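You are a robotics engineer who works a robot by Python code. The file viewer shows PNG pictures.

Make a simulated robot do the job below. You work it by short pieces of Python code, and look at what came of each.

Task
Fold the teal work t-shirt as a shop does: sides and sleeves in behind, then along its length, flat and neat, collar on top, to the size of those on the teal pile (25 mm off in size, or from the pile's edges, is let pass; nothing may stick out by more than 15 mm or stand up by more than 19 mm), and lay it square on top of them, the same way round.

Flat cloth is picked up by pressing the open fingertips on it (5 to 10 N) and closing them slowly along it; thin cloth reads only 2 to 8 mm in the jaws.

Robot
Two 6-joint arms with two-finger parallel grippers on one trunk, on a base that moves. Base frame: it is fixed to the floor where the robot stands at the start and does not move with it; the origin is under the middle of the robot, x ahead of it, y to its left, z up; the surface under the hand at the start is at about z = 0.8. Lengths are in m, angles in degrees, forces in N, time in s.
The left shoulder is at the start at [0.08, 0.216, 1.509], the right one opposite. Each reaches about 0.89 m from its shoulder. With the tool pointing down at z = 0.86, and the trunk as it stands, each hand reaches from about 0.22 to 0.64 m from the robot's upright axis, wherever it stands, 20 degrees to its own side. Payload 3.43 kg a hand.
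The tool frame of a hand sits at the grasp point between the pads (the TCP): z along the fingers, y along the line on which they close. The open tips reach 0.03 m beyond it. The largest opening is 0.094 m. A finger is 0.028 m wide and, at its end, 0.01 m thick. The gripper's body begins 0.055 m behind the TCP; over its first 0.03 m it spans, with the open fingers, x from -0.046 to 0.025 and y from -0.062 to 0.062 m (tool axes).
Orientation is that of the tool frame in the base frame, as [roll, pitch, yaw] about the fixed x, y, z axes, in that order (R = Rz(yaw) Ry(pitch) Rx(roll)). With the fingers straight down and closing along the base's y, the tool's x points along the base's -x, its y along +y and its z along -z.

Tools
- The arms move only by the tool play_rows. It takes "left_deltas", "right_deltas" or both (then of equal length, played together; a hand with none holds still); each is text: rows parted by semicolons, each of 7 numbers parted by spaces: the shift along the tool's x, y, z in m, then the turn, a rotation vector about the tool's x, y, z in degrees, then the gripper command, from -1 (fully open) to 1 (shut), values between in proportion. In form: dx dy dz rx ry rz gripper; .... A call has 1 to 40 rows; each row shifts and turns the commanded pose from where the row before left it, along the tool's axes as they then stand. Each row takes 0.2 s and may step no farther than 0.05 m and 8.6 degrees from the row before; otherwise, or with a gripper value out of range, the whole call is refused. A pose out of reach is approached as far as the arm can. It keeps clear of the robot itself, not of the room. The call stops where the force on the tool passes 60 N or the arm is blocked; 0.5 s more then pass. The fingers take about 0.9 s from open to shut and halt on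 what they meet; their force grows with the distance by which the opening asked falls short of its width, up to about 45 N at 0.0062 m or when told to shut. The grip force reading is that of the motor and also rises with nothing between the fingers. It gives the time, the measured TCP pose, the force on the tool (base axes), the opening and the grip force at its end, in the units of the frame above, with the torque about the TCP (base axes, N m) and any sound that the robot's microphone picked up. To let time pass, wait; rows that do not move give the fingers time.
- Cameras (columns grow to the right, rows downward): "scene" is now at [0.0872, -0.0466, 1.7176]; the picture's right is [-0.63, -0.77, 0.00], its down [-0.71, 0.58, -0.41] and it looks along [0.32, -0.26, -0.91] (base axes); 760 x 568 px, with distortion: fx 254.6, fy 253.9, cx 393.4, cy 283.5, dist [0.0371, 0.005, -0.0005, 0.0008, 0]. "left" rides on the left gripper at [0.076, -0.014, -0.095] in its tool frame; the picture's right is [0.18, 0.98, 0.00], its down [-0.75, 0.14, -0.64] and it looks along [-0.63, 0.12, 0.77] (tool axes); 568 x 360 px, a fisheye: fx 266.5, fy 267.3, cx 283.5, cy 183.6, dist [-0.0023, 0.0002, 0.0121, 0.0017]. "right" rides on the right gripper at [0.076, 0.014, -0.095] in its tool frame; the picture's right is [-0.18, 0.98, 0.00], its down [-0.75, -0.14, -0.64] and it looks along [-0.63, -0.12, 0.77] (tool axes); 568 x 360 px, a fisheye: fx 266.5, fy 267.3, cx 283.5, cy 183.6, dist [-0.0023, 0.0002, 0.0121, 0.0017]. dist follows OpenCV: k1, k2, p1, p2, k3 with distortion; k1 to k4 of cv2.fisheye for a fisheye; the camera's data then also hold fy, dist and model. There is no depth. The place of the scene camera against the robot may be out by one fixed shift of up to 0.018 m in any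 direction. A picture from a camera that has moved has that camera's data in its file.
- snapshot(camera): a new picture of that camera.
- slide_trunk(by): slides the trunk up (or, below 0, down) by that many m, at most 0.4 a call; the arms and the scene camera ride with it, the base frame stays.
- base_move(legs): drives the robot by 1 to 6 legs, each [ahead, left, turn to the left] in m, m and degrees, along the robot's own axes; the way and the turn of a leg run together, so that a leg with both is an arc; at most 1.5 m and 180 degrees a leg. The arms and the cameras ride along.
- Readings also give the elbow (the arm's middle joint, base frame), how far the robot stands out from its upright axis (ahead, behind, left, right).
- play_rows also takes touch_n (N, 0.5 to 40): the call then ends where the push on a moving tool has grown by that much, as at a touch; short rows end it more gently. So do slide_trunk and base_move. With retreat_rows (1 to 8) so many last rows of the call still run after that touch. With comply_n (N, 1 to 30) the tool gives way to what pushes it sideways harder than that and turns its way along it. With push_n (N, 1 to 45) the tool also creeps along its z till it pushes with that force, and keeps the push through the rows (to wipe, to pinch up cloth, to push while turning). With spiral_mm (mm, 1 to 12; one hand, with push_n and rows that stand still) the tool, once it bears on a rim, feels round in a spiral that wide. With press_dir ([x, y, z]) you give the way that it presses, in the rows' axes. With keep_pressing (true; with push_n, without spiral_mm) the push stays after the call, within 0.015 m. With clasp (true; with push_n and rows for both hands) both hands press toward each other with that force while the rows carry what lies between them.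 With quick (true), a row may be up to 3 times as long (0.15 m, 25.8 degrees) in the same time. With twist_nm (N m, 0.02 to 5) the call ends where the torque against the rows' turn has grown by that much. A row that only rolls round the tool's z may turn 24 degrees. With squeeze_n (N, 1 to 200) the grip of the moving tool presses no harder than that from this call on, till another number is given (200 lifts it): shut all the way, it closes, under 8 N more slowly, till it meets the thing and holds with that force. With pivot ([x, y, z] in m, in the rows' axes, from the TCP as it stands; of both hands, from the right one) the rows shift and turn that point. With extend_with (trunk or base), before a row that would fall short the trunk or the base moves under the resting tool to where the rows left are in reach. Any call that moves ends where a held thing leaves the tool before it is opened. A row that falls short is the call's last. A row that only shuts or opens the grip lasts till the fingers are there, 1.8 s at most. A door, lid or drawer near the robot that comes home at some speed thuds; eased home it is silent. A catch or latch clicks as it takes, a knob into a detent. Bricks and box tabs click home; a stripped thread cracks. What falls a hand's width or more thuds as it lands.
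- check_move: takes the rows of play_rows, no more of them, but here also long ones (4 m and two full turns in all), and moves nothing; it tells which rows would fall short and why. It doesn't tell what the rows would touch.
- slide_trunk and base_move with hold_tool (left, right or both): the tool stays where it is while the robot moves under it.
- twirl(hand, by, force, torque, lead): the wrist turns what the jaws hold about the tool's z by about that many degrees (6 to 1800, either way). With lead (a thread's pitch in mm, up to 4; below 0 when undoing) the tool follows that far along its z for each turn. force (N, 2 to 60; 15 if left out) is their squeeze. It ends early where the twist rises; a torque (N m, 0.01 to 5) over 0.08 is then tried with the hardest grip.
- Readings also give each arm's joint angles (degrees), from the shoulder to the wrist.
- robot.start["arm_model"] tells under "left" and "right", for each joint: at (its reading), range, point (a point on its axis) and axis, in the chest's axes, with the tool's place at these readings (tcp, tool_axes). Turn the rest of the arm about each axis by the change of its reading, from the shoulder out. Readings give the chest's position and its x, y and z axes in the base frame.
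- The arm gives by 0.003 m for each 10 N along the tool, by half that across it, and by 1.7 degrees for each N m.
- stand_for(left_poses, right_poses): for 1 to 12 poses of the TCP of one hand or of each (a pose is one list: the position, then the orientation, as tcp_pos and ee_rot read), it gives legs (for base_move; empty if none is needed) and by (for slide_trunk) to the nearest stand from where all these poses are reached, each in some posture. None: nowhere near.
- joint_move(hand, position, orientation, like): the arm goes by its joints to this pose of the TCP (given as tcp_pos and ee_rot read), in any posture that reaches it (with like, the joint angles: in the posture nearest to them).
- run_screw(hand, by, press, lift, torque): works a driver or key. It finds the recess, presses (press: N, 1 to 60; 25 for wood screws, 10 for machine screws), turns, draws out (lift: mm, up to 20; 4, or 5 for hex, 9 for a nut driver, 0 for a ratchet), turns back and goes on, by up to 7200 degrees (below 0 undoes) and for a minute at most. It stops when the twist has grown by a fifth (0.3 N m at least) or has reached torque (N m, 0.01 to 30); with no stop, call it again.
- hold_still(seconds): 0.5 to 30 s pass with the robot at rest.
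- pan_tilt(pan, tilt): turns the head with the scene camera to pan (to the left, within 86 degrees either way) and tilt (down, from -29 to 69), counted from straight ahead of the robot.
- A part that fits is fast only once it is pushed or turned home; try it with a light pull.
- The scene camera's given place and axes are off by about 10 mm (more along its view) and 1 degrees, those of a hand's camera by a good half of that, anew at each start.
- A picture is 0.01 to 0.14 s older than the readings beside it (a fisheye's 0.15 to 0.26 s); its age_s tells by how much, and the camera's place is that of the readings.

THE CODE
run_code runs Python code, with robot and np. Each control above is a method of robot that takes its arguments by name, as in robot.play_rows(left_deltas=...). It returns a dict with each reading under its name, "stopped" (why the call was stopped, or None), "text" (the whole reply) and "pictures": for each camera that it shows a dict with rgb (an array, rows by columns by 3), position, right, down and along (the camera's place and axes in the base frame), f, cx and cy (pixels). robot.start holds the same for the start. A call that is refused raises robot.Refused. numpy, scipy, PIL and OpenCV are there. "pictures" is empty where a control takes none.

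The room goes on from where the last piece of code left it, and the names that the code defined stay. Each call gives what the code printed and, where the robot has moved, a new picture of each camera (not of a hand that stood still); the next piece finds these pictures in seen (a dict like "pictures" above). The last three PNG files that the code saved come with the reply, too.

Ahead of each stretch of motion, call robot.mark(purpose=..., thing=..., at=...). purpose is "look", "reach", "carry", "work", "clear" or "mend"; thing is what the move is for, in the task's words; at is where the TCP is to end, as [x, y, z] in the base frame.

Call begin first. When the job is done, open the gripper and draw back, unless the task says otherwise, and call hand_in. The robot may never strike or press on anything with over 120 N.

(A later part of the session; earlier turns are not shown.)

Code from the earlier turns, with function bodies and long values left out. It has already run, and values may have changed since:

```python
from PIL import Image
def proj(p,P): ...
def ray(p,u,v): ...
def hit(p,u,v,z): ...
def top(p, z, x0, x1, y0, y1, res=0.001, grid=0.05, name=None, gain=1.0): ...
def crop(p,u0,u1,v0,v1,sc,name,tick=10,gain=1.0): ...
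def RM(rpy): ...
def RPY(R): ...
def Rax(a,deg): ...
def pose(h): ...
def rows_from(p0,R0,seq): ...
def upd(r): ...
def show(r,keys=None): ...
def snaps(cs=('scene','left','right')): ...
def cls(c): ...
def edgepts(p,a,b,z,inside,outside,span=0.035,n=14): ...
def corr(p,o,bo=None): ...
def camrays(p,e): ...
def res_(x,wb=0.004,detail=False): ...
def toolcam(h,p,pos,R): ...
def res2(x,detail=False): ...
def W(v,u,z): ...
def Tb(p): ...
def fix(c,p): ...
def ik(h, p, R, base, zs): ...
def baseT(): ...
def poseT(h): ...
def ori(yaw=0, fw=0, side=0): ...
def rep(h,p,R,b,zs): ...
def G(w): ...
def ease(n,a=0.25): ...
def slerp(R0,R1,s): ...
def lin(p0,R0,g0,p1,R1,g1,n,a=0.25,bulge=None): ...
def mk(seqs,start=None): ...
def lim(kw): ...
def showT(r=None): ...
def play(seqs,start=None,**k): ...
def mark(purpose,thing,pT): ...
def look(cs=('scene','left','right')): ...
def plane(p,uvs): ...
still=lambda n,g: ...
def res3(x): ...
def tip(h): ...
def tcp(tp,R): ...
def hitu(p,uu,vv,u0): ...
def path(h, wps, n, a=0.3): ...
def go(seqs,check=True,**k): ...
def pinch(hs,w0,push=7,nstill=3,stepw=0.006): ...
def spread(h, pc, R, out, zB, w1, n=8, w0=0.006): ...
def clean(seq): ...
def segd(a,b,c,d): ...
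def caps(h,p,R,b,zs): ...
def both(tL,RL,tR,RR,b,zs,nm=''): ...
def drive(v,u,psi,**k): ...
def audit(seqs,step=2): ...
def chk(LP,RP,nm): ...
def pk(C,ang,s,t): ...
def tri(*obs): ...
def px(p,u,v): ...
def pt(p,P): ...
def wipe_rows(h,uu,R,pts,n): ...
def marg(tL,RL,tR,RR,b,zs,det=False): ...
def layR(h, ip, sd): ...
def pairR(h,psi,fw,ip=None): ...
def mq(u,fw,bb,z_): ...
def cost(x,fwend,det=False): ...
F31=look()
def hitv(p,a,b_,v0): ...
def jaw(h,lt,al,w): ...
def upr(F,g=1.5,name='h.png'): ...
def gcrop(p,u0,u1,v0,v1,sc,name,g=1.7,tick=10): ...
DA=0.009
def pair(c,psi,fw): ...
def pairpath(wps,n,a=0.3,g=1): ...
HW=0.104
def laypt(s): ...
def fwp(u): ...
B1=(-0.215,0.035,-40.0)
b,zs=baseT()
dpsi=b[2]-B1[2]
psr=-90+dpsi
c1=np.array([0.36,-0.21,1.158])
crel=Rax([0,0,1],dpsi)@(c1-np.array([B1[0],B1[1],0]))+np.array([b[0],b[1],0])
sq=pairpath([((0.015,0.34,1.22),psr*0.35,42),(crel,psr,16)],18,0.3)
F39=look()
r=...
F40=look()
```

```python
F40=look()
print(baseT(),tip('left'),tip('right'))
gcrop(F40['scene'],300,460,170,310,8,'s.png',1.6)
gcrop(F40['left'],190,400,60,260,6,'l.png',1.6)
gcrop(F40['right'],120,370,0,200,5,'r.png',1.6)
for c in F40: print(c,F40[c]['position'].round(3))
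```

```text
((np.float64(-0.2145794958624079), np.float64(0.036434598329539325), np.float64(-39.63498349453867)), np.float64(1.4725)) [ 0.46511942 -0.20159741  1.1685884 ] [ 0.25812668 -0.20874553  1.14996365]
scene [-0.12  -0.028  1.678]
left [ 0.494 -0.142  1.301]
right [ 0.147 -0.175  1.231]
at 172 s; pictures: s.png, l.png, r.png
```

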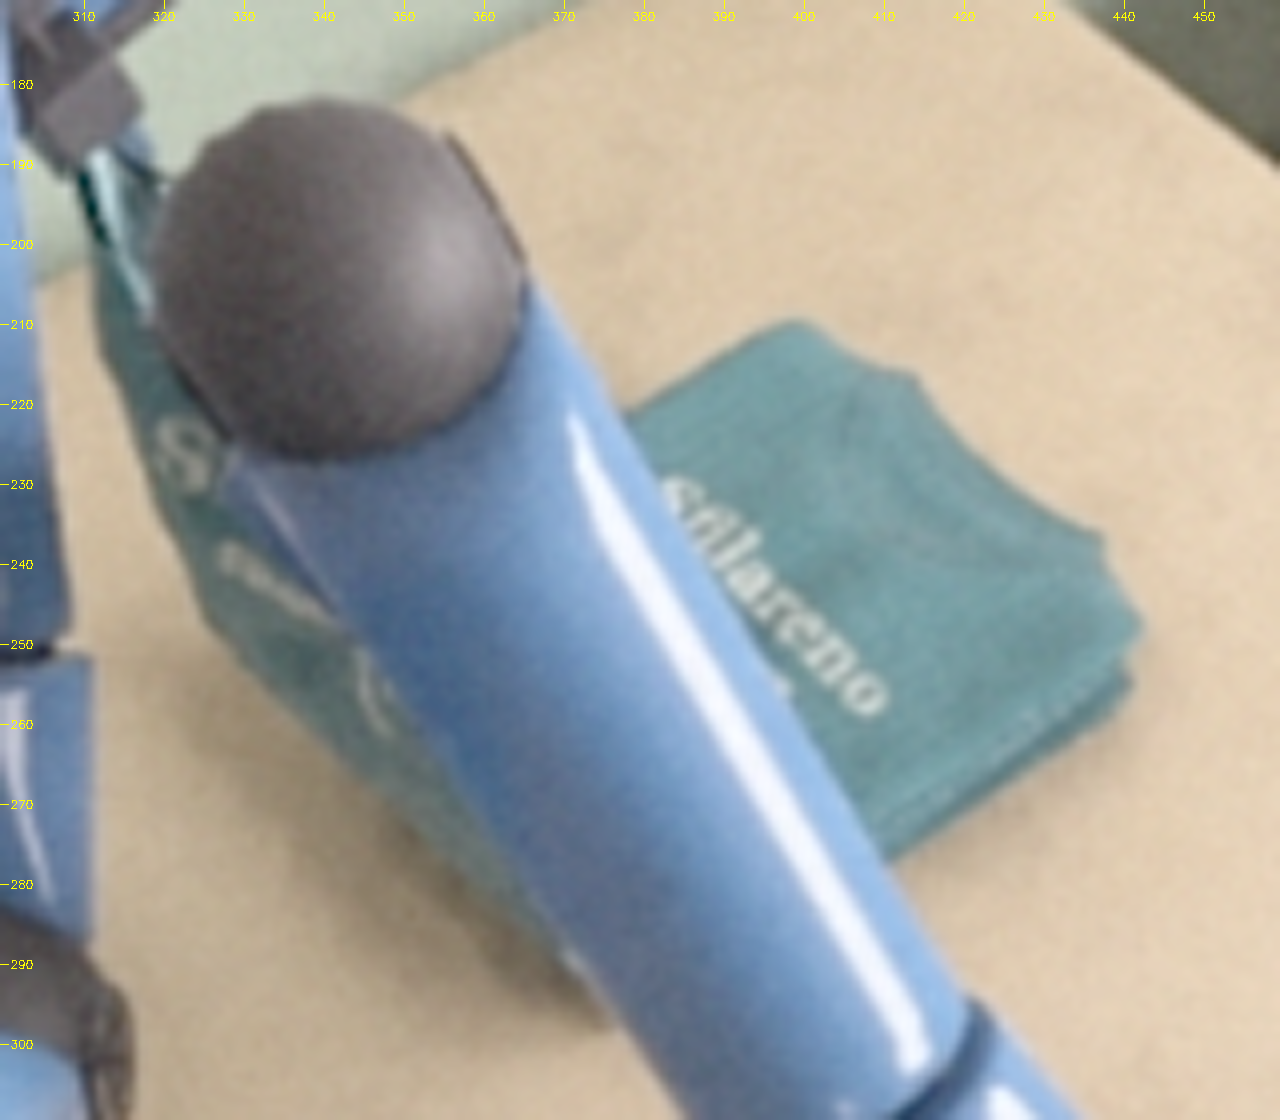

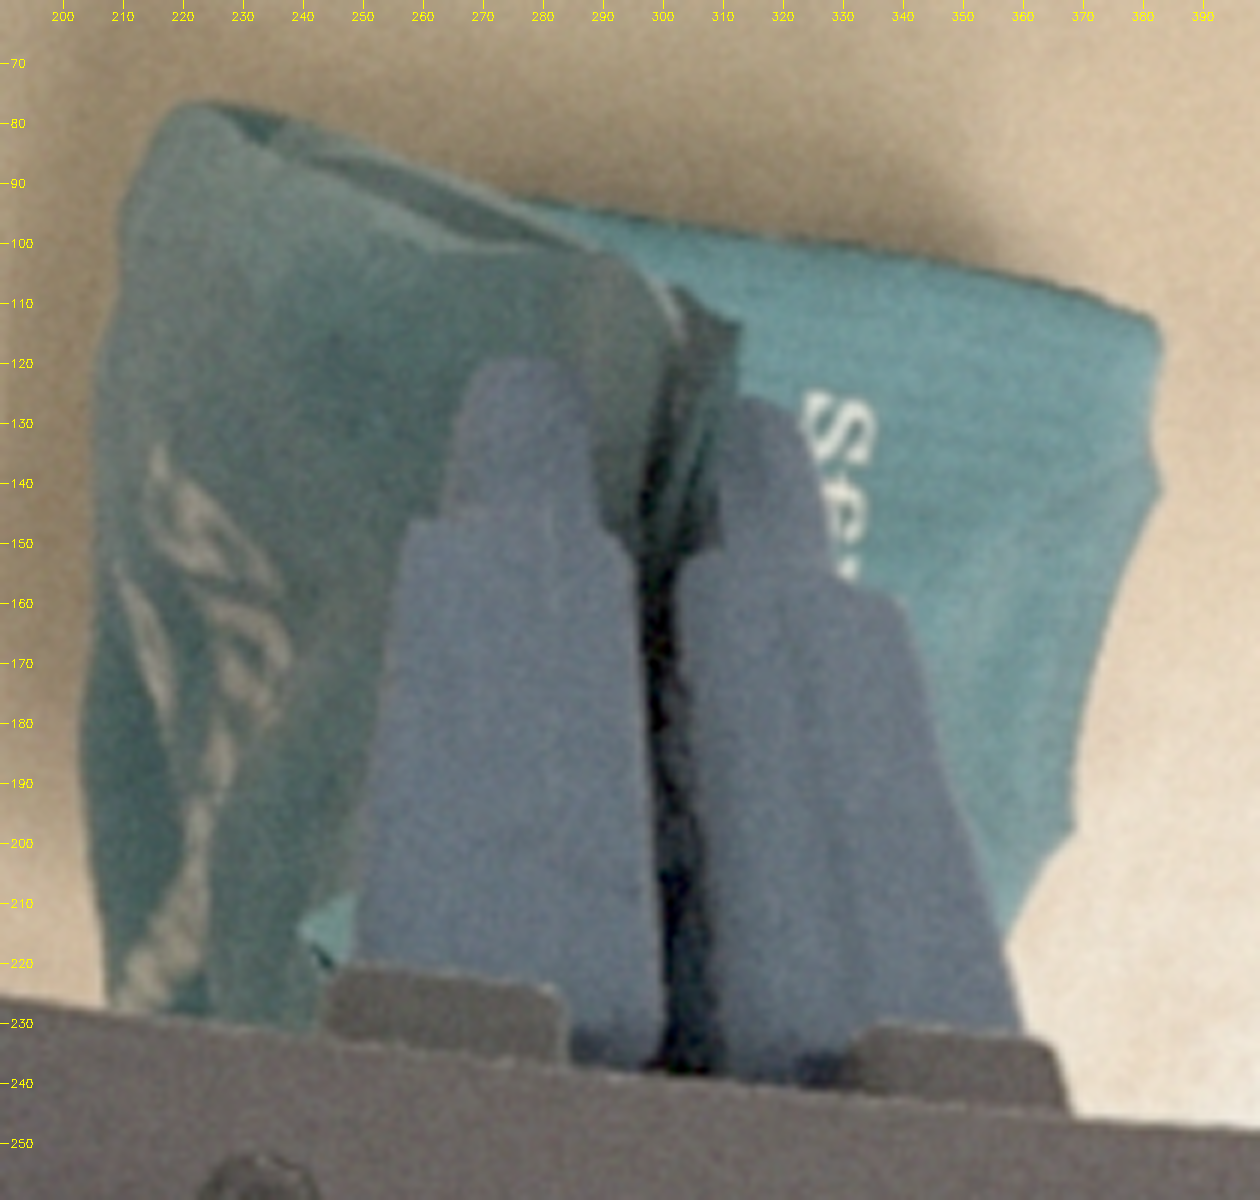

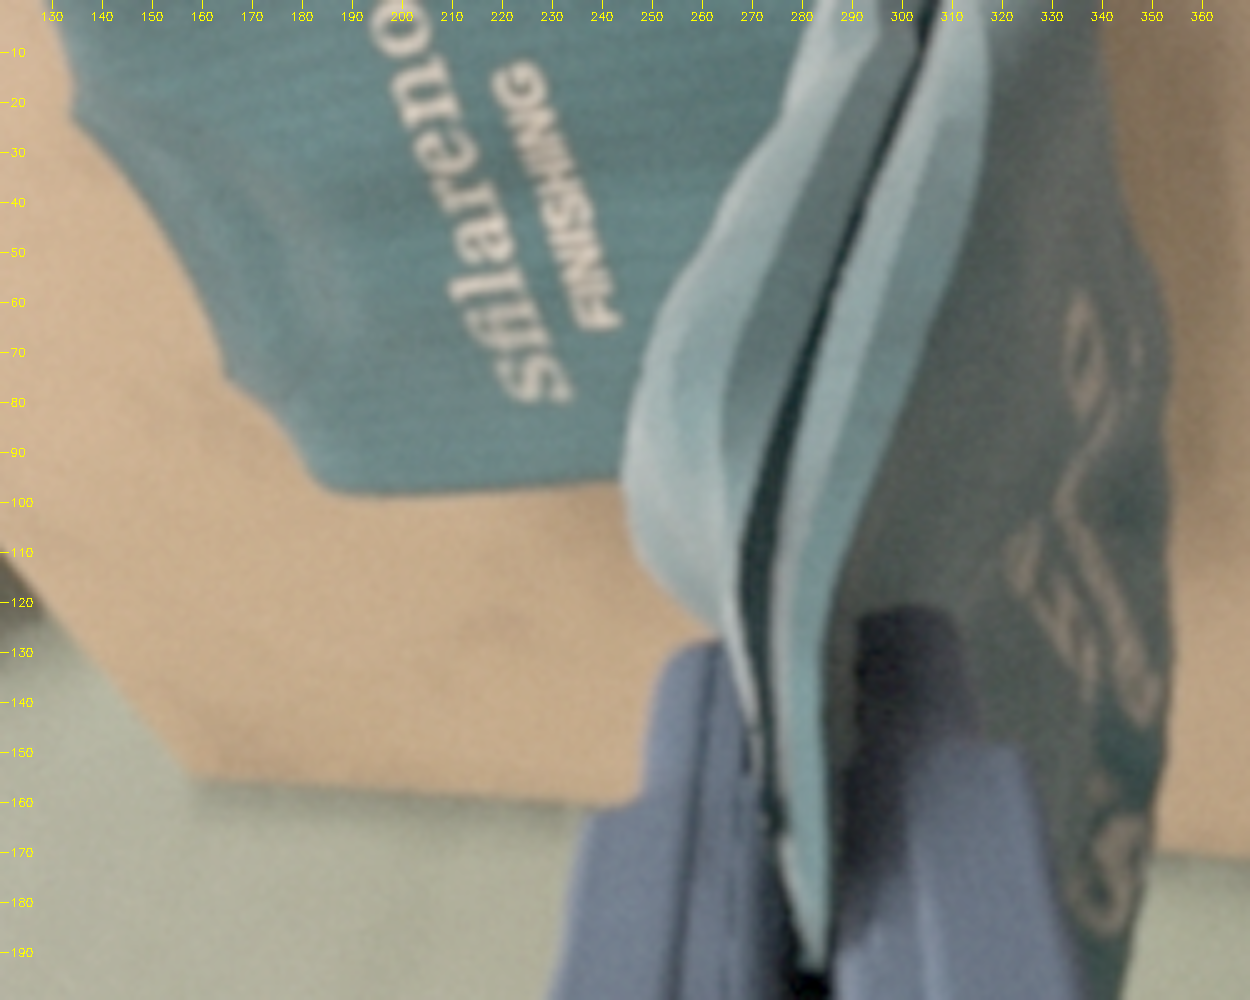

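```python
S,Lc,Rc=F40['scene'],F40['left'],F40['right']
print('pile collar far',tri(px(S,414,216),px(Lc,383.5,141),px(Rc,164,75.5)))
print('pile collar near',tri(px(S,437.5,236.5),px(Lc,368.5,198),px(Rc,133.5,23)))
print('pile sh far',tri(px(S,399.5,209.5),px(Lc,383,114),px(Rc,184,98)))
for z in(0.835,0.845):
    print(z,'sh near',hit(S,442.5,247.5,z).round(3),'near edge',hit(S,410,272,z).round(3),'far edge L',hit(Lc,280,93.5,z).round(3),hit(Lc,350,103.5,z).round(3),'far edge R',hit(Rc,240,96.5,z).round(3),'S',hit(S,378,221,z).round(3))
print('near base',hit(S,410,277.5,0.805).round(3),hit(S,441,255,0.805).round(3))
print('hang far corner',tri(px(S,327,250),px(Lc,219,77)))
for z in(0.86,0.875,0.89): print(z,'near corner',hit(S,371,291,z).round(3),'far',hit(S,327,250,z).round(3),hit(Lc,219,77,z).round(3))
top(F39['scene'],0.84,0.15,0.58,-0.66,-0.15,res=0.0006,name='t.png',gain=1.4)
top(F31['scene'],0.84,0.15,0.58,-0.66,-0.15,res=0.0006,name='t2.png',gain=1.4)
```

```text
pile collar far (array([ 0.4328, -0.5834,  0.8334]), [0.0017, 0.0019, 0.0003])
pile collar near (array([ 0.2868, -0.5851,  0.8347]), [0.0016, 0.0013, 0.0006])
pile sh far (array([ 0.4942, -0.5505,  0.846 ]), [0.002, 0.0022, 0.0017])
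0.835 sh near [ 0.234 -0.564  0.835] near edge [ 0.229 -0.387  0.835] far edge L [ 0.489 -0.307  0.835] [ 0.498 -0.461  0.835] far edge R [ 0.509 -0.415  0.835] S [ 0.509 -0.446  0.835]
0.845 sh near [ 0.23  -0.558  0.845] near edge [ 0.224 -0.383  0.845] far edge L [ 0.489 -0.304  0.845] [ 0.498 -0.455  0.845] far edge R [ 0.5   -0.409  0.845] S [ 0.501 -0.441  0.845]
near base [ 0.222 -0.384  0.805] [ 0.223 -0.552  0.805]
hang far corner (array([ 0.5015, -0.1906,  0.8541]), [0.0003, 0.0003])
0.86 near corner [ 0.246 -0.216  0.86 ] far [ 0.497 -0.189  0.86 ] [ 0.501 -0.19   0.86 ]
0.875 near corner [ 0.239 -0.213  0.875] far [ 0.486 -0.186  0.875] [ 0.501 -0.189  0.875]
0.89 near corner [ 0.232 -0.21   0.89 ] far [ 0.474 -0.183  0.89 ] [ 0.501 -0.187  0.89 ]
at 172 s; pictures: t.png, t2.png
```

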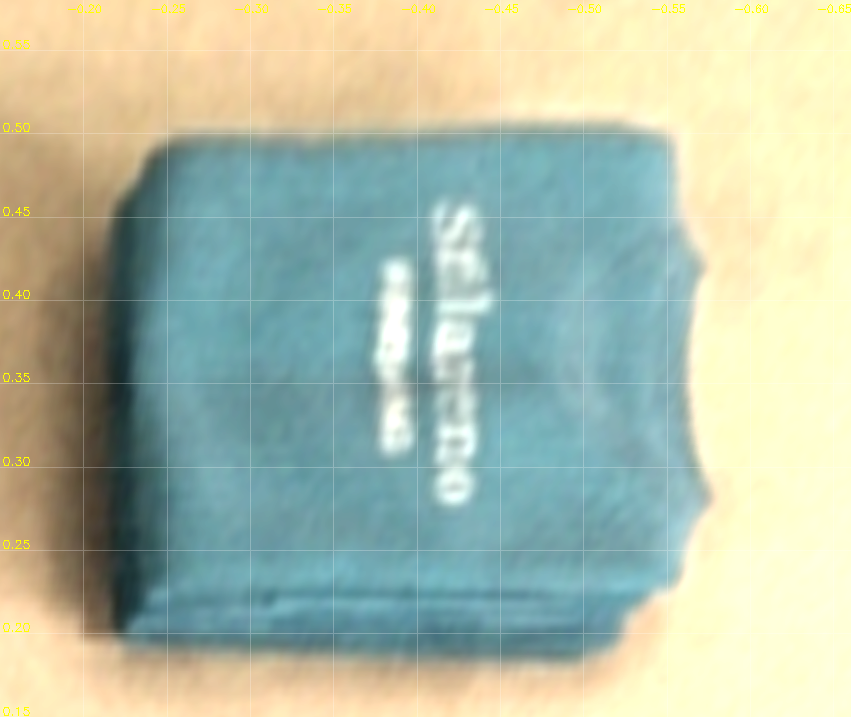

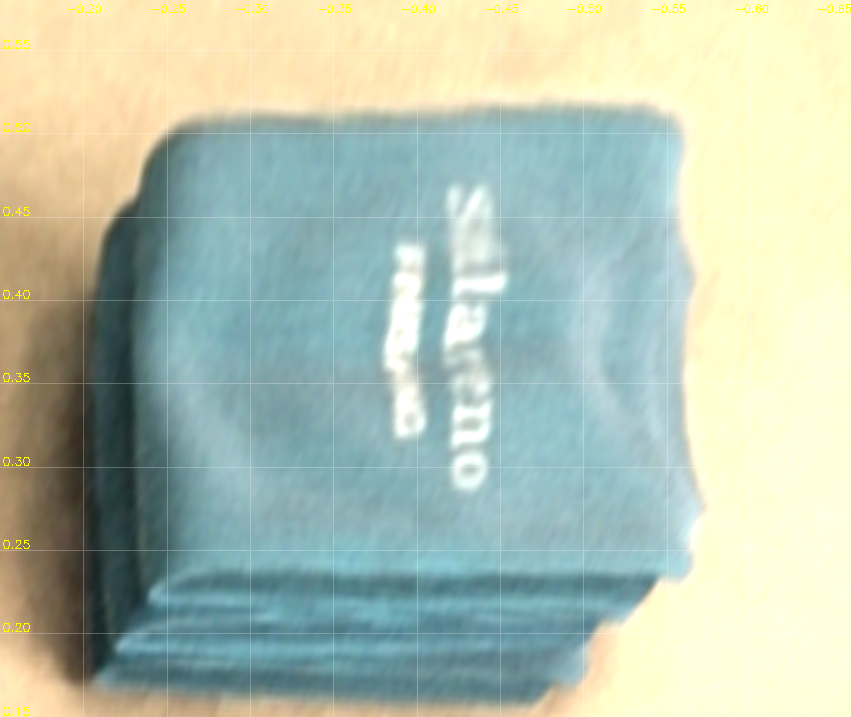

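```python
def pair(c,psi,fw,da=None):
    da=fw if da is None else da          # direction of the cloth just outside the jaws
    d=Rax([0,0,1],psi)@(np.array([0,HW,0])+Rax([0,1,0],-da)@np.array([0,0,DA])); c=np.array(c,float)
    return c+d,pairR('left',psi,fw),c-d,pairR('right',psi,fw)
def pairpath(wps,n,a=0.3,g=1):
    L=[];Rr=[]
    for w in wps:
        tL,RL,tR,RR=pair(*w);L.append((tL,RL,g));Rr.append((tR,RR,g))
    return {'left':path('left',L,n,a),'right':path('right',Rr,n,a)}
sq=pairpath([((0.352,-0.222,1.141),-90,14,0),((0.351,-0.26,1.124),-90,10,0),((0.353,-0.30,1.094),-89.5,4,-5),((0.355,-0.335,1.063),-89,-1,-10)],13,0.3)
audit(sq,3)
mark('carry','teal t-shirt onto the teal pile',(0.345,-0.335,1.091))
r=go(sq)
F41=look()
gcrop(F41['scene'],300,460,170,310,8,'s.png',1.6)
Image.fromarray(np.clip(255*(np.hstack([F41['left']['rgb'],F41['right']['rgb']])/255.)**(1/1.4),0,255).astype(np.uint8)).resize((1704,540),Image.BICUBIC).save('h.png')
```

```text
row 13     L[ -12   53   46  -16  -87 -129] 0.655 | R[-21  26  92  -8 -99  18] 0.527 | gap 0.078 fore-wr body 0.137
row 10     L[ -10   47   60  -14  -92 -132] 0.627 | R[ -24   25   96   -4 -101   15] 0.511 | gap 0.071 fore-wr body 0.127
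row 7      L[  -6   40   78   -9  -99 -136] 0.575 | R[ -31   25  102    4 -106   12] 0.488 | gap 0.054 fore-bar body 0.109
row 4      L[  -1   35   92   -4 -104 -139] 0.528 | R[ -39   26  104   12 -109    9] 0.476 | gap 0.038 fore-bar body 0.089
row 1      L[   3   34   97    0 -107 -140] 0.505 | R[ -43   29  103   17 -112    9] 0.481 | gap 0.030 fore-bar body 0.081
left_deltas 13 max step 0.017 m 2.0 deg
right_deltas 13 max step 0.017 m 1.9 deg
stopped: None  t= 175.4
left T [ 0.4487 -0.336   1.1   ] z-axis [ 0.343  0.023 -0.939] F [-1.3  0.9  0.5] w 0.0083 gf 43.6 q [-11.7, 52.4, 0.0, 46.3, -16.4, -87.0, -128.7]
right T [ 0.2412 -0.3361  1.082 ] z-axis [ 0.342  0.015 -0.94 ] F [-0.4  3.1 -1.7] w 0.009 gf 44.1 q [-20.7, 25.4, 0.0, 92.1, 7.3, -98.7, -17.2]
base [-2.1400e-01  3.6000e-02 -3.9635e+01] 1.4725
at 176 s; pictures: scene, right, left, s.png, h.png
```

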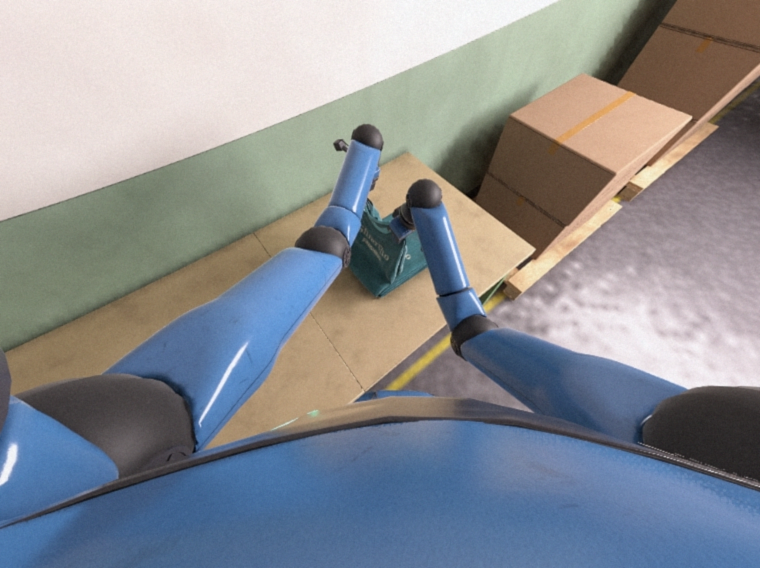

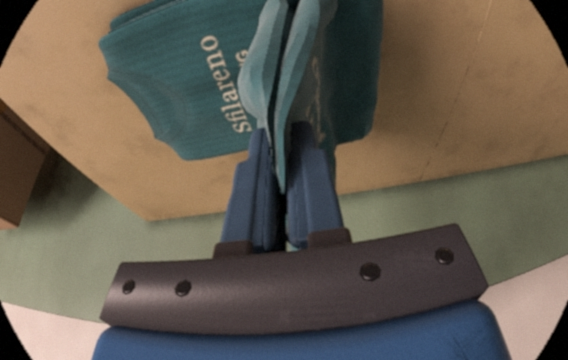

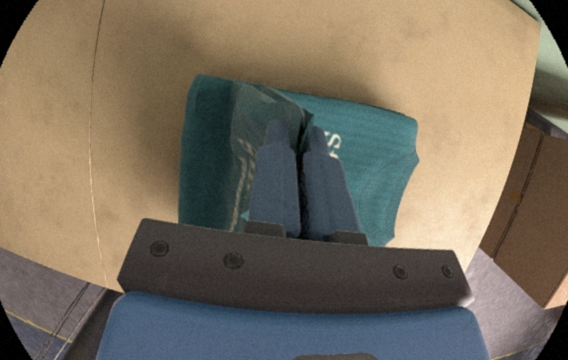

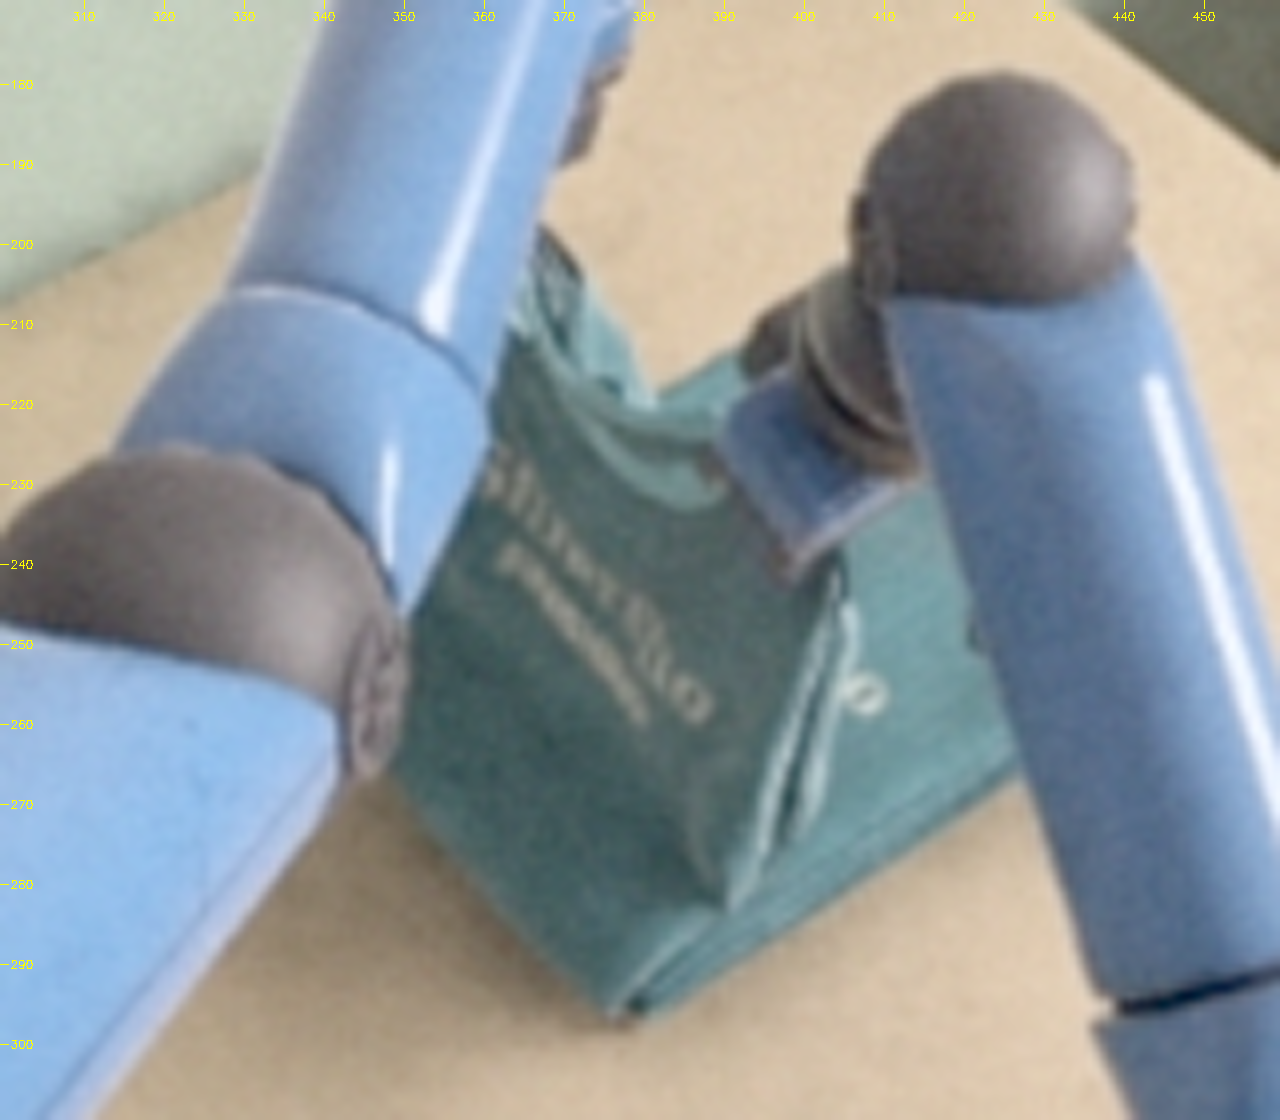

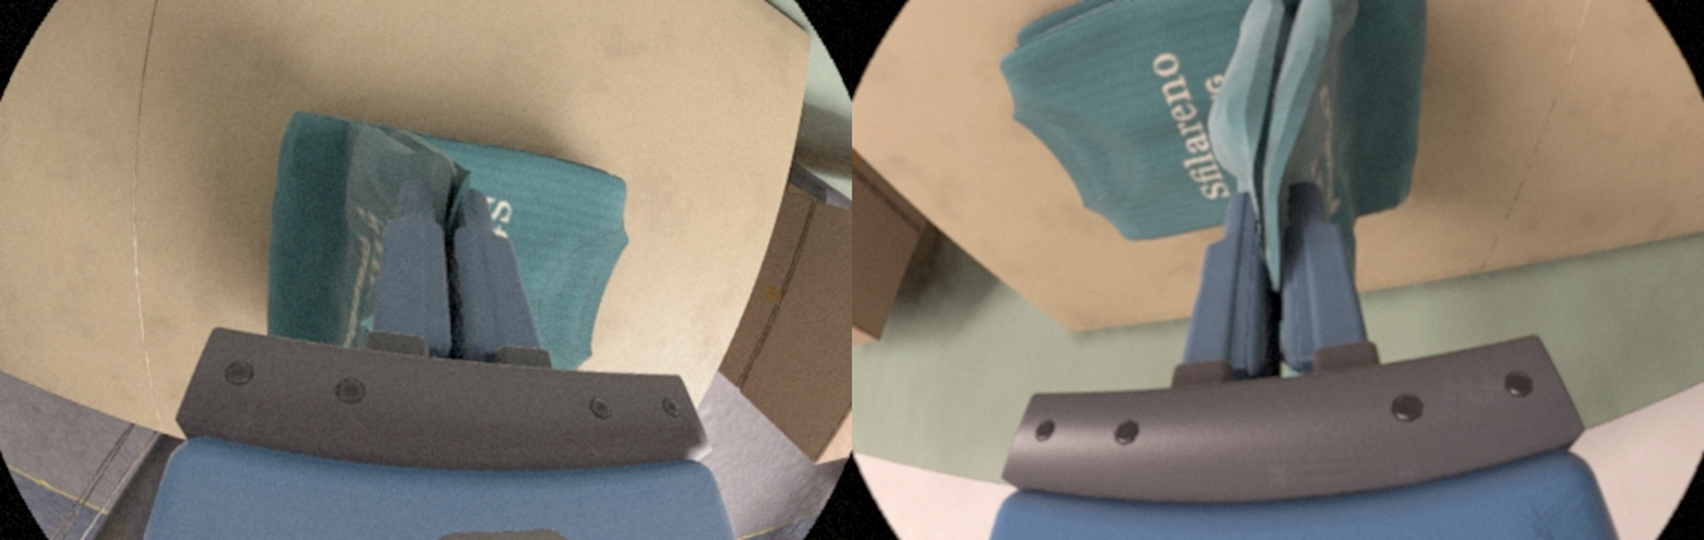

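```python
S,Lc,Rc=F41['scene'],F41['left'],F41['right']
print('far corner',tri(px(Lc,197,75),px(Rc,368,138)))
for z in(0.84,0.85,0.86): print(z,'near',hit(S,375.5,296,z).round(3),'mid',hit(S,349,267,z).round(3),'L',hit(Lc,180,200,z).round(3),hit(Lc,197,75,z).round(3),'R',hit(Rc,382,20,z).round(3),hit(Rc,374,110,z).round(3))
b,zs=baseT()
for ub in(-0.13,-0.16,-0.18,-0.2):
  for psi in(-40,-45):
    print(ub,psi,marg(tip('left'),poseT('left')[1],tip('right'),poseT('right')[1],(-0.21,ub,psi),zs,True),marg(*pair((0.36,-0.43,0.97),-88.5,-14,-30),(-0.21,ub,psi),zs,True))
```

```text
far corner (array([ 0.4922, -0.2175,  0.8681]), [0.0024, 0.0024])
0.84 near [ 0.228 -0.222  0.84 ] mid [ 0.391 -0.217  0.84 ] L [ 0.299 -0.205  0.84 ] [ 0.493 -0.212  0.84 ] R [ 0.292 -0.202  0.84 ] [ 0.456 -0.2    0.84 ]
0.85 near [ 0.224 -0.22   0.85 ] mid [ 0.385 -0.214  0.85 ] L [ 0.304 -0.208  0.85 ] [ 0.493 -0.215  0.85 ] R [ 0.287 -0.206  0.85 ] [ 0.446 -0.204  0.85 ]
0.86 near [ 0.22  -0.217  0.86 ] mid [ 0.379 -0.212  0.86 ] L [ 0.309 -0.211  0.86 ] [ 0.492 -0.218  0.86 ] R [ 0.282 -0.21   0.86 ] [ 0.435 -0.208  0.86 ]
-0.13 -40 [(4.3, 'gap'), (10.9, 'LJ6'), (14.0, 'RJ6')] [(1.0, 'Lreach'), (18.7, 'gap'), (27.7, 'RJ6')]
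-0.13 -45 [(2.5, 'gap'), (9.3, 'LJ6'), (10.0, 'RJ1')] [(5.4, 'Lreach'), (16.8, 'gap'), (23.8, 'Rreach')]
-0.16 -40 [(1.6, 'gap'), (9.6, 'LJ6'), (10.4, 'RJ1')] [(6.1, 'Lreach'), (16.0, 'gap'), (27.6, 'LJ6')]
-0.16 -45 [(-0.1, 'gap'), (6.4, 'RJ1'), (8.2, 'LJ6')] [(10.5, 'Lreach'), (14.6, 'gap'), (23.4, 'RJ1')]
-0.18 -40 [(-0.1, 'gap'), (7.9, 'RJ1'), (8.9, 'LJ6')] [(9.4, 'Lreach'), (14.4, 'gap'), (25.2, 'LJ6')]
-0.18 -45 [(-1.8, 'gap'), (4.1, 'RJ1'), (7.6, 'LJ6')] [(13.1, 'gap'), (13.8, 'Lreach'), (21.1, 'RJ1')]
-0.2 -40 [(-1.8, 'gap'), (5.4, 'RJ1'), (8.3, 'LJ6')] [(12.7, 'Lreach'), (12.9, 'gap'), (23.2, 'RJ1')]
-0.2 -45 [(-3.4, 'gap'), (1.7, 'RJ1'), (7.1, 'LJ6')] [(11.7, 'gap'), (16.9, 'Lreach'), (18.8, 'RJ1')]
at 176 s; pictures: none, as the robot has not moved
```

```python
mark('carry','teal t-shirt onto the teal pile',(0.35,-0.443,0.987))
r=drive(-0.21,-0.155,-41,hold_tool='both')
print(r['text'][:300])
print(baseT(),tip('left'),tip('right'))
if not r['stopped']:
    sq=pairpath([((0.357,-0.39,1.014),-88.7,-8,-20),((0.359,-0.44,0.965),-88.5,-14,-30)],9,0.3)
    audit(sq,4)
    r=go(sq)
F42=look()
gcrop(F42['scene'],270,450,170,320,7,'s.png',1.6)
Image.fromarray(np.clip(255*(np.hstack([F42['left']['rgb'],F42['right']['rgb']])/255.)**(1/1.4),0,255).astype(np.uint8)).resize((1704,540),Image.BICUBIC).save('h.png')
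```

```text
stopped: None  t= 180.8
left T [ 0.4497 -0.3389  1.0989] z-axis [ 0.34   0.026 -0.94 ] F [-1.   1.6  0.4] w 0.0083 gf 43.3 q [3.6, 26.5, 0.0, 93.7, -13.5, -104.5, -146.8]
right T [ 0.2417 -0.3397  1.0818] z-axis [ 0.34   0.021 -0.94 ] F [0.4 0.8 0.5] w 0.009 gf 44.1 q [-44.7, 21.9, 0.0, 97.8, -0.1, -99.7, 2.9]
base [ -0.21   -0.16  -40.903] 1.4725
clock: 180.8
left_tcp_pos: [0.7305, -0.8712, 1.0989]
left_ee_rot: [-178.8, -19.9, -4.7]
left_ft_force: [-0.8, 1.7, 0.4]
left_ft_torque: [-0.3, -0.18, -0.04]
left_grip_width: 0.0083
left_grip_force: 43.3
left_joint angles: [3.6, 26.5, 0.0, 93.7, -13.5, -104.5, -146.8]
left_elbow: [0.445, -0.6689, 1.1
((np.float64(-0.2098235552292566), np.float64(-0.15963707486343853), np.float64(-40.903279079086126)), np.float64(1.4725)) [ 0.45991838 -0.33814402  1.07069754] [ 0.25190969 -0.3391046   1.05359565]
row 9      L[  -8   45   42  -24  -85 -130] 0.661 | R[-27  21  80 -18 -85  12] 0.568 | gap 0.075 fore-wr body 0.106
row 5      L[  -4   34   71  -20  -96 -139] 0.598 | R[-34  20  90 -11 -91   5] 0.533 | gap 0.052 fore-wr body 0.085
row 1      L[   3   27   92  -14 -104 -146] 0.526 | R[-44  22  97  -1 -99  -3] 0.506 | gap 0.017 fore-bar body 0.063
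left_deltas 9 max step 0.021 m 1.9 deg
right_deltas 9 max step 0.020 m 2.0 deg
stopped: None  t= 183.7
left T [ 0.4529 -0.4478  1.0003] z-axis [ 0.338  0.237 -0.911] F [-0.1  1.1  1.5] w 0.0083 gf 43.1 q [-8.0, 44.5, 0.0, 42.6, -24.3, -84.9, -130.3]
right T [ 0.2449 -0.4445  0.9847] z-axis [ 0.334  0.236 -0.912] F [ 0.2  1.  -2.4] w 0.009 gf 43.1 q [-26.6, 20.8, 0.0, 80.3, 18.2, -85.1, -12.4]
base [ -0.21   -0.158 -40.903] 1.4725
at 185 s; pictures: scene, right, left, s.png, h.png
```

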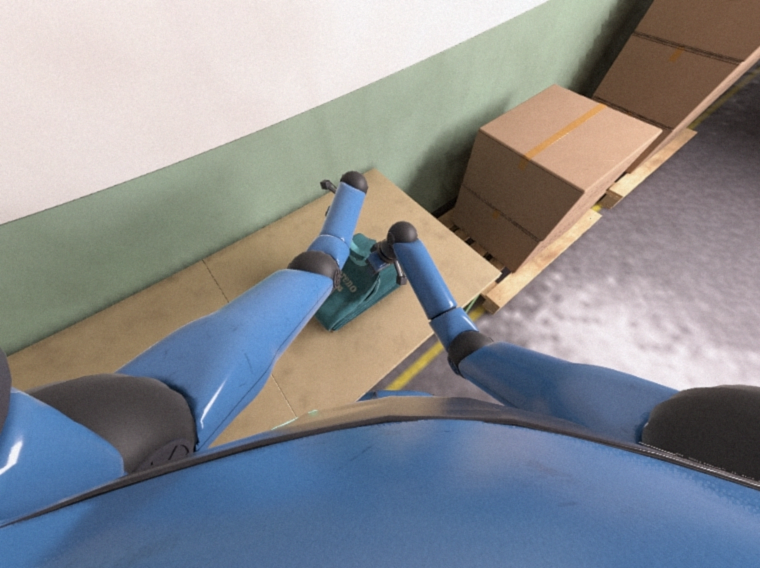

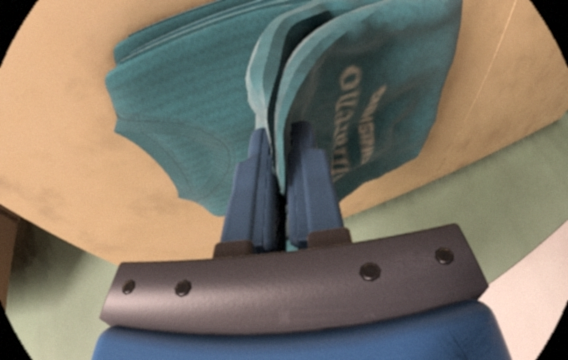

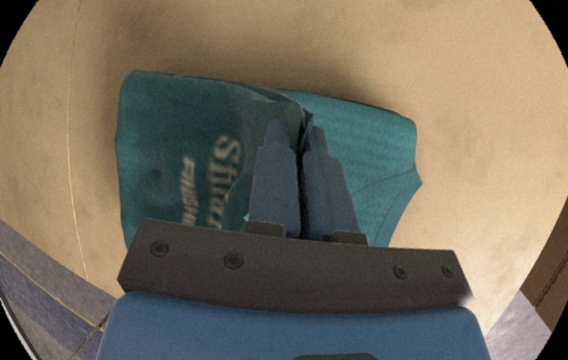

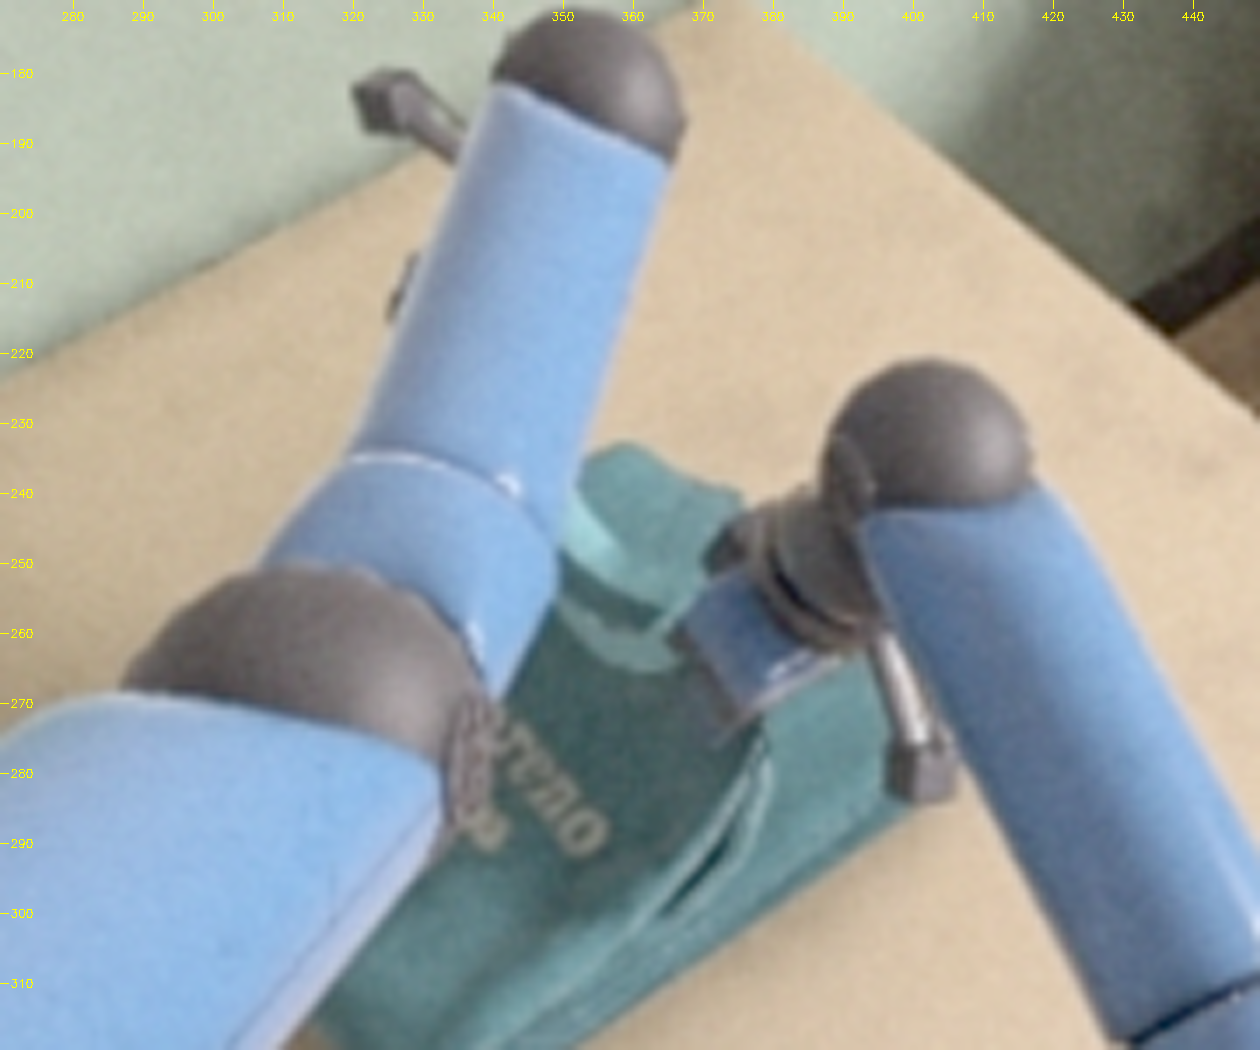

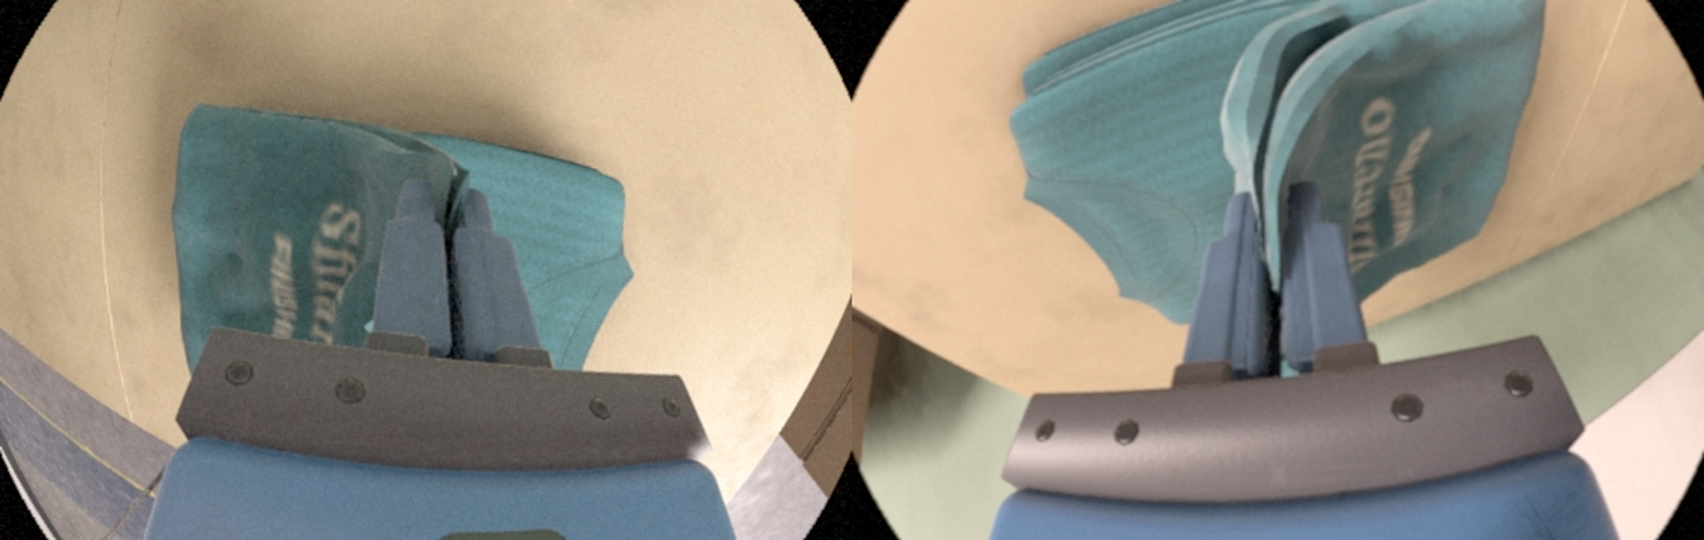

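```python
S,Lc,Rc=F42['scene'],F42['left'],F42['right']
for z in(0.85,0.86): print(z,'L',hit(Lc,131,70,z).round(3),hit(Lc,115,140,z).round(3),hit(Lc,124,240,z).round(3),'R',hit(Rc,461,10,z).round(3),hit(Rc,437,115,z).round(3),hit(Rc,419,156,z).round(3),'S',hit(S,331,332,z).round(3))
print('pile collar far',tri(px(Lc,422.5,183),px(Rc,178.5,197)),'near',hit(Rc,114.5,131,0.834).round(3),'sh near',hit(Rc,105,77,0.842).round(3),'sh far',hit(Lc,415,122,0.842).round(3))
b,zs=baseT()
for ub in(-0.36,-0.38,-0.40,-0.42):
  for psi in(-41,-46,-50):
    print(ub,psi,marg(tip('left'),poseT('left')[1],tip('right'),poseT('right')[1],(-0.208,ub,psi),zs,True)[:2],[marg(*pair((0.364,-0.521,0.868),-88.5,fw,-80),(-0.208,ub,psi),zs,True)[0] for fw in(-28,-33,-38)])
```

```text
0.85 L [ 0.492 -0.21   0.85 ] [ 0.397 -0.19   0.85 ] [ 0.241 -0.201  0.85 ] R [ 0.25  -0.199  0.85 ] [ 0.426 -0.18   0.85 ] [ 0.533 -0.182  0.85 ] S [ 0.213 -0.227  0.85 ]
0.86 L [ 0.492 -0.219  0.86 ] [ 0.401 -0.2    0.86 ] [ 0.25 -0.21  0.86] R [ 0.245 -0.212  0.86 ] [ 0.412 -0.194  0.86 ] [ 0.513 -0.196  0.86 ] S [ 0.209 -0.227  0.86 ]
pile collar far (array([ 0.432 , -0.5804,  0.8335]), [0.0001, 0.0001]) near [ 0.287 -0.584  0.834] sh near [ 0.227 -0.552  0.842] sh far [ 0.495 -0.547  0.842]
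-0.36 -41 [(1.5, 'gap'), (4.0, 'RJ1')] [(-1.6, 'Lreach'), (-5.4, 'Lreach'), (-9.4, 'Lreach')]
-0.36 -46 [(0.3, 'RJ1'), (0.3, 'gap')] [(2.2, 'Lreach'), (-1.6, 'Lreach'), (-5.6, 'Lreach')]
-0.36 -50 [(-2.6, 'RJ1'), (-0.9, 'gap')] [(5.1, 'Lreach'), (1.3, 'Lreach'), (-2.7, 'Lreach')]
-0.38 -41 [(-0.2, 'gap'), (1.6, 'RJ1')] [(1.2, 'Lreach'), (-2.6, 'Lreach'), (-6.5, 'Lreach')]
-0.38 -46 [(-2.0, 'RJ1'), (-1.5, 'gap')] [(4.9, 'Lreach'), (1.1, 'Lreach'), (-2.8, 'Lreach')]
-0.38 -50 [(-4.9, 'RJ1'), (-2.6, 'gap')] [(7.1, 'Rreach'), (3.9, 'Lreach'), (0.0, 'Lreach')]
-0.4 -41 [(-1.9, 'gap'), (-0.7, 'RJ1')] [(3.8, 'Lreach'), (0.1, 'Lreach'), (-3.8, 'Lreach')]
-0.4 -46 [(-4.3, 'RJ1'), (-3.3, 'gap')] [(7.4, 'Lreach'), (3.7, 'Lreach'), (-0.1, 'Lreach')]
-0.4 -50 [(-7.1, 'RJ1'), (-4.5, 'gap')] [(7.3, 'Rreach'), (5.5, 'Rreach'), (2.6, 'Lreach')]
-0.42 -41 [(-3.7, 'gap'), (-3.0, 'RJ1')] [(6.3, 'Lreach'), (2.7, 'Lreach'), (-1.1, 'Lreach')]
-0.42 -46 [(-6.5, 'RJ1'), (-5.1, 'gap')] [(8.2, 'RJ1'), (6.2, 'Lreach'), (2.4, 'Lreach')]
-0.42 -50 [(-9.3, 'RJ1'), (-6.3, 'gap')] [(5.1, 'RJ1'), (5.7, 'Rreach'), (3.7, 'Rreach')]
at 185 s; pictures: none, as the robot has not moved
```

```python
mark('carry','teal t-shirt onto the teal pile',(0.354,-0.535,0.894))
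r=drive(-0.205,-0.36,-43,hold_tool='both')
print(baseT(),tip('left'),tip('right'))
if not r['stopped']:
    WP={'left':[((0.466,-0.490,0.921),pairR('left',-88.5,-21),1),((0.468,-0.524,0.874),pairR('left',-88.5,-26),1)],
        'right':[((0.258,-0.483,0.912),pairR('right',-88.5,-27),1),((0.260,-0.513,0.872),pairR('right',-88.5,-40),1)]}
    sq={h:path(h,WP[h],9,0.35) for h in WP}
    audit(sq,4)
    r=go(sq)
F43=look()
gcrop(F43['scene'],250,430,210,380,7,'s.png',1.6)
Image.fromarray(np.clip(255*(np.hstack([F43['left']['rgb'],F43['right']['rgb']])/255.)**(1/1.4),0,255).astype(np.uint8)).resize((1704,540),Image.BICUBIC).save('h.png')
```

```text
stopped: None  t= 190.8
left T [ 0.453  -0.4489  1.    ] z-axis [ 0.336  0.232 -0.913] F [-1.3 -0.2  0.8] w 0.0083 gf 44.1 q [11.2, 16.0, 0.0, 90.2, -22.1, -95.5, -153.4]
right T [ 0.245  -0.4461  0.9849] z-axis [ 0.334  0.234 -0.913] F [-1.4  2.  -2.3] w 0.009 gf 43.7 q [-52.7, 19.9, 0.0, 81.8, 10.2, -79.8, 10.8]
base [ -0.205  -0.363 -42.903] 1.4725
((np.float64(-0.20467334422780997), np.float64(-0.3628041374662152), np.float64(-42.90254133350467)), np.float64(1.4725)) [ 0.46305748 -0.44198113  0.97261704] [ 0.25502857 -0.43909051  0.95751275]
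row 9      L[   0   35   39  -33  -79 -132] 0.666 | R[-33  25  50 -46 -67  20] 0.648 | gap 0.089 fore-bar body 0.102
row 5      L[   4   24   67  -29  -89 -143] 0.609 | R[-41  20  71 -28 -71   3] 0.599 | gap 0.054 fore-wr body 0.066
row 1      L[  11   16   89  -23  -95 -153] 0.538 | R[-52  20  81 -11 -79 -10] 0.565 | gap 0.015 fore-wr body 0.038
left_deltas 9 max step 0.020 m 2.0 deg
right_deltas 9 max step 0.019 m 4.4 deg
left hand would fall short: row 2 (row 2: the arm would meet the other arm; short by 0.009 m and 1.0 degrees; no clear posture reaches the last pose from here; it does with the base 0.0 m ahead and -0.1 to the left and the trunk moved by -0.15; with extend_with the robot looks for a place from which the rows are in reach)
at 193 s; pictures: scene, s.png, h.png
```

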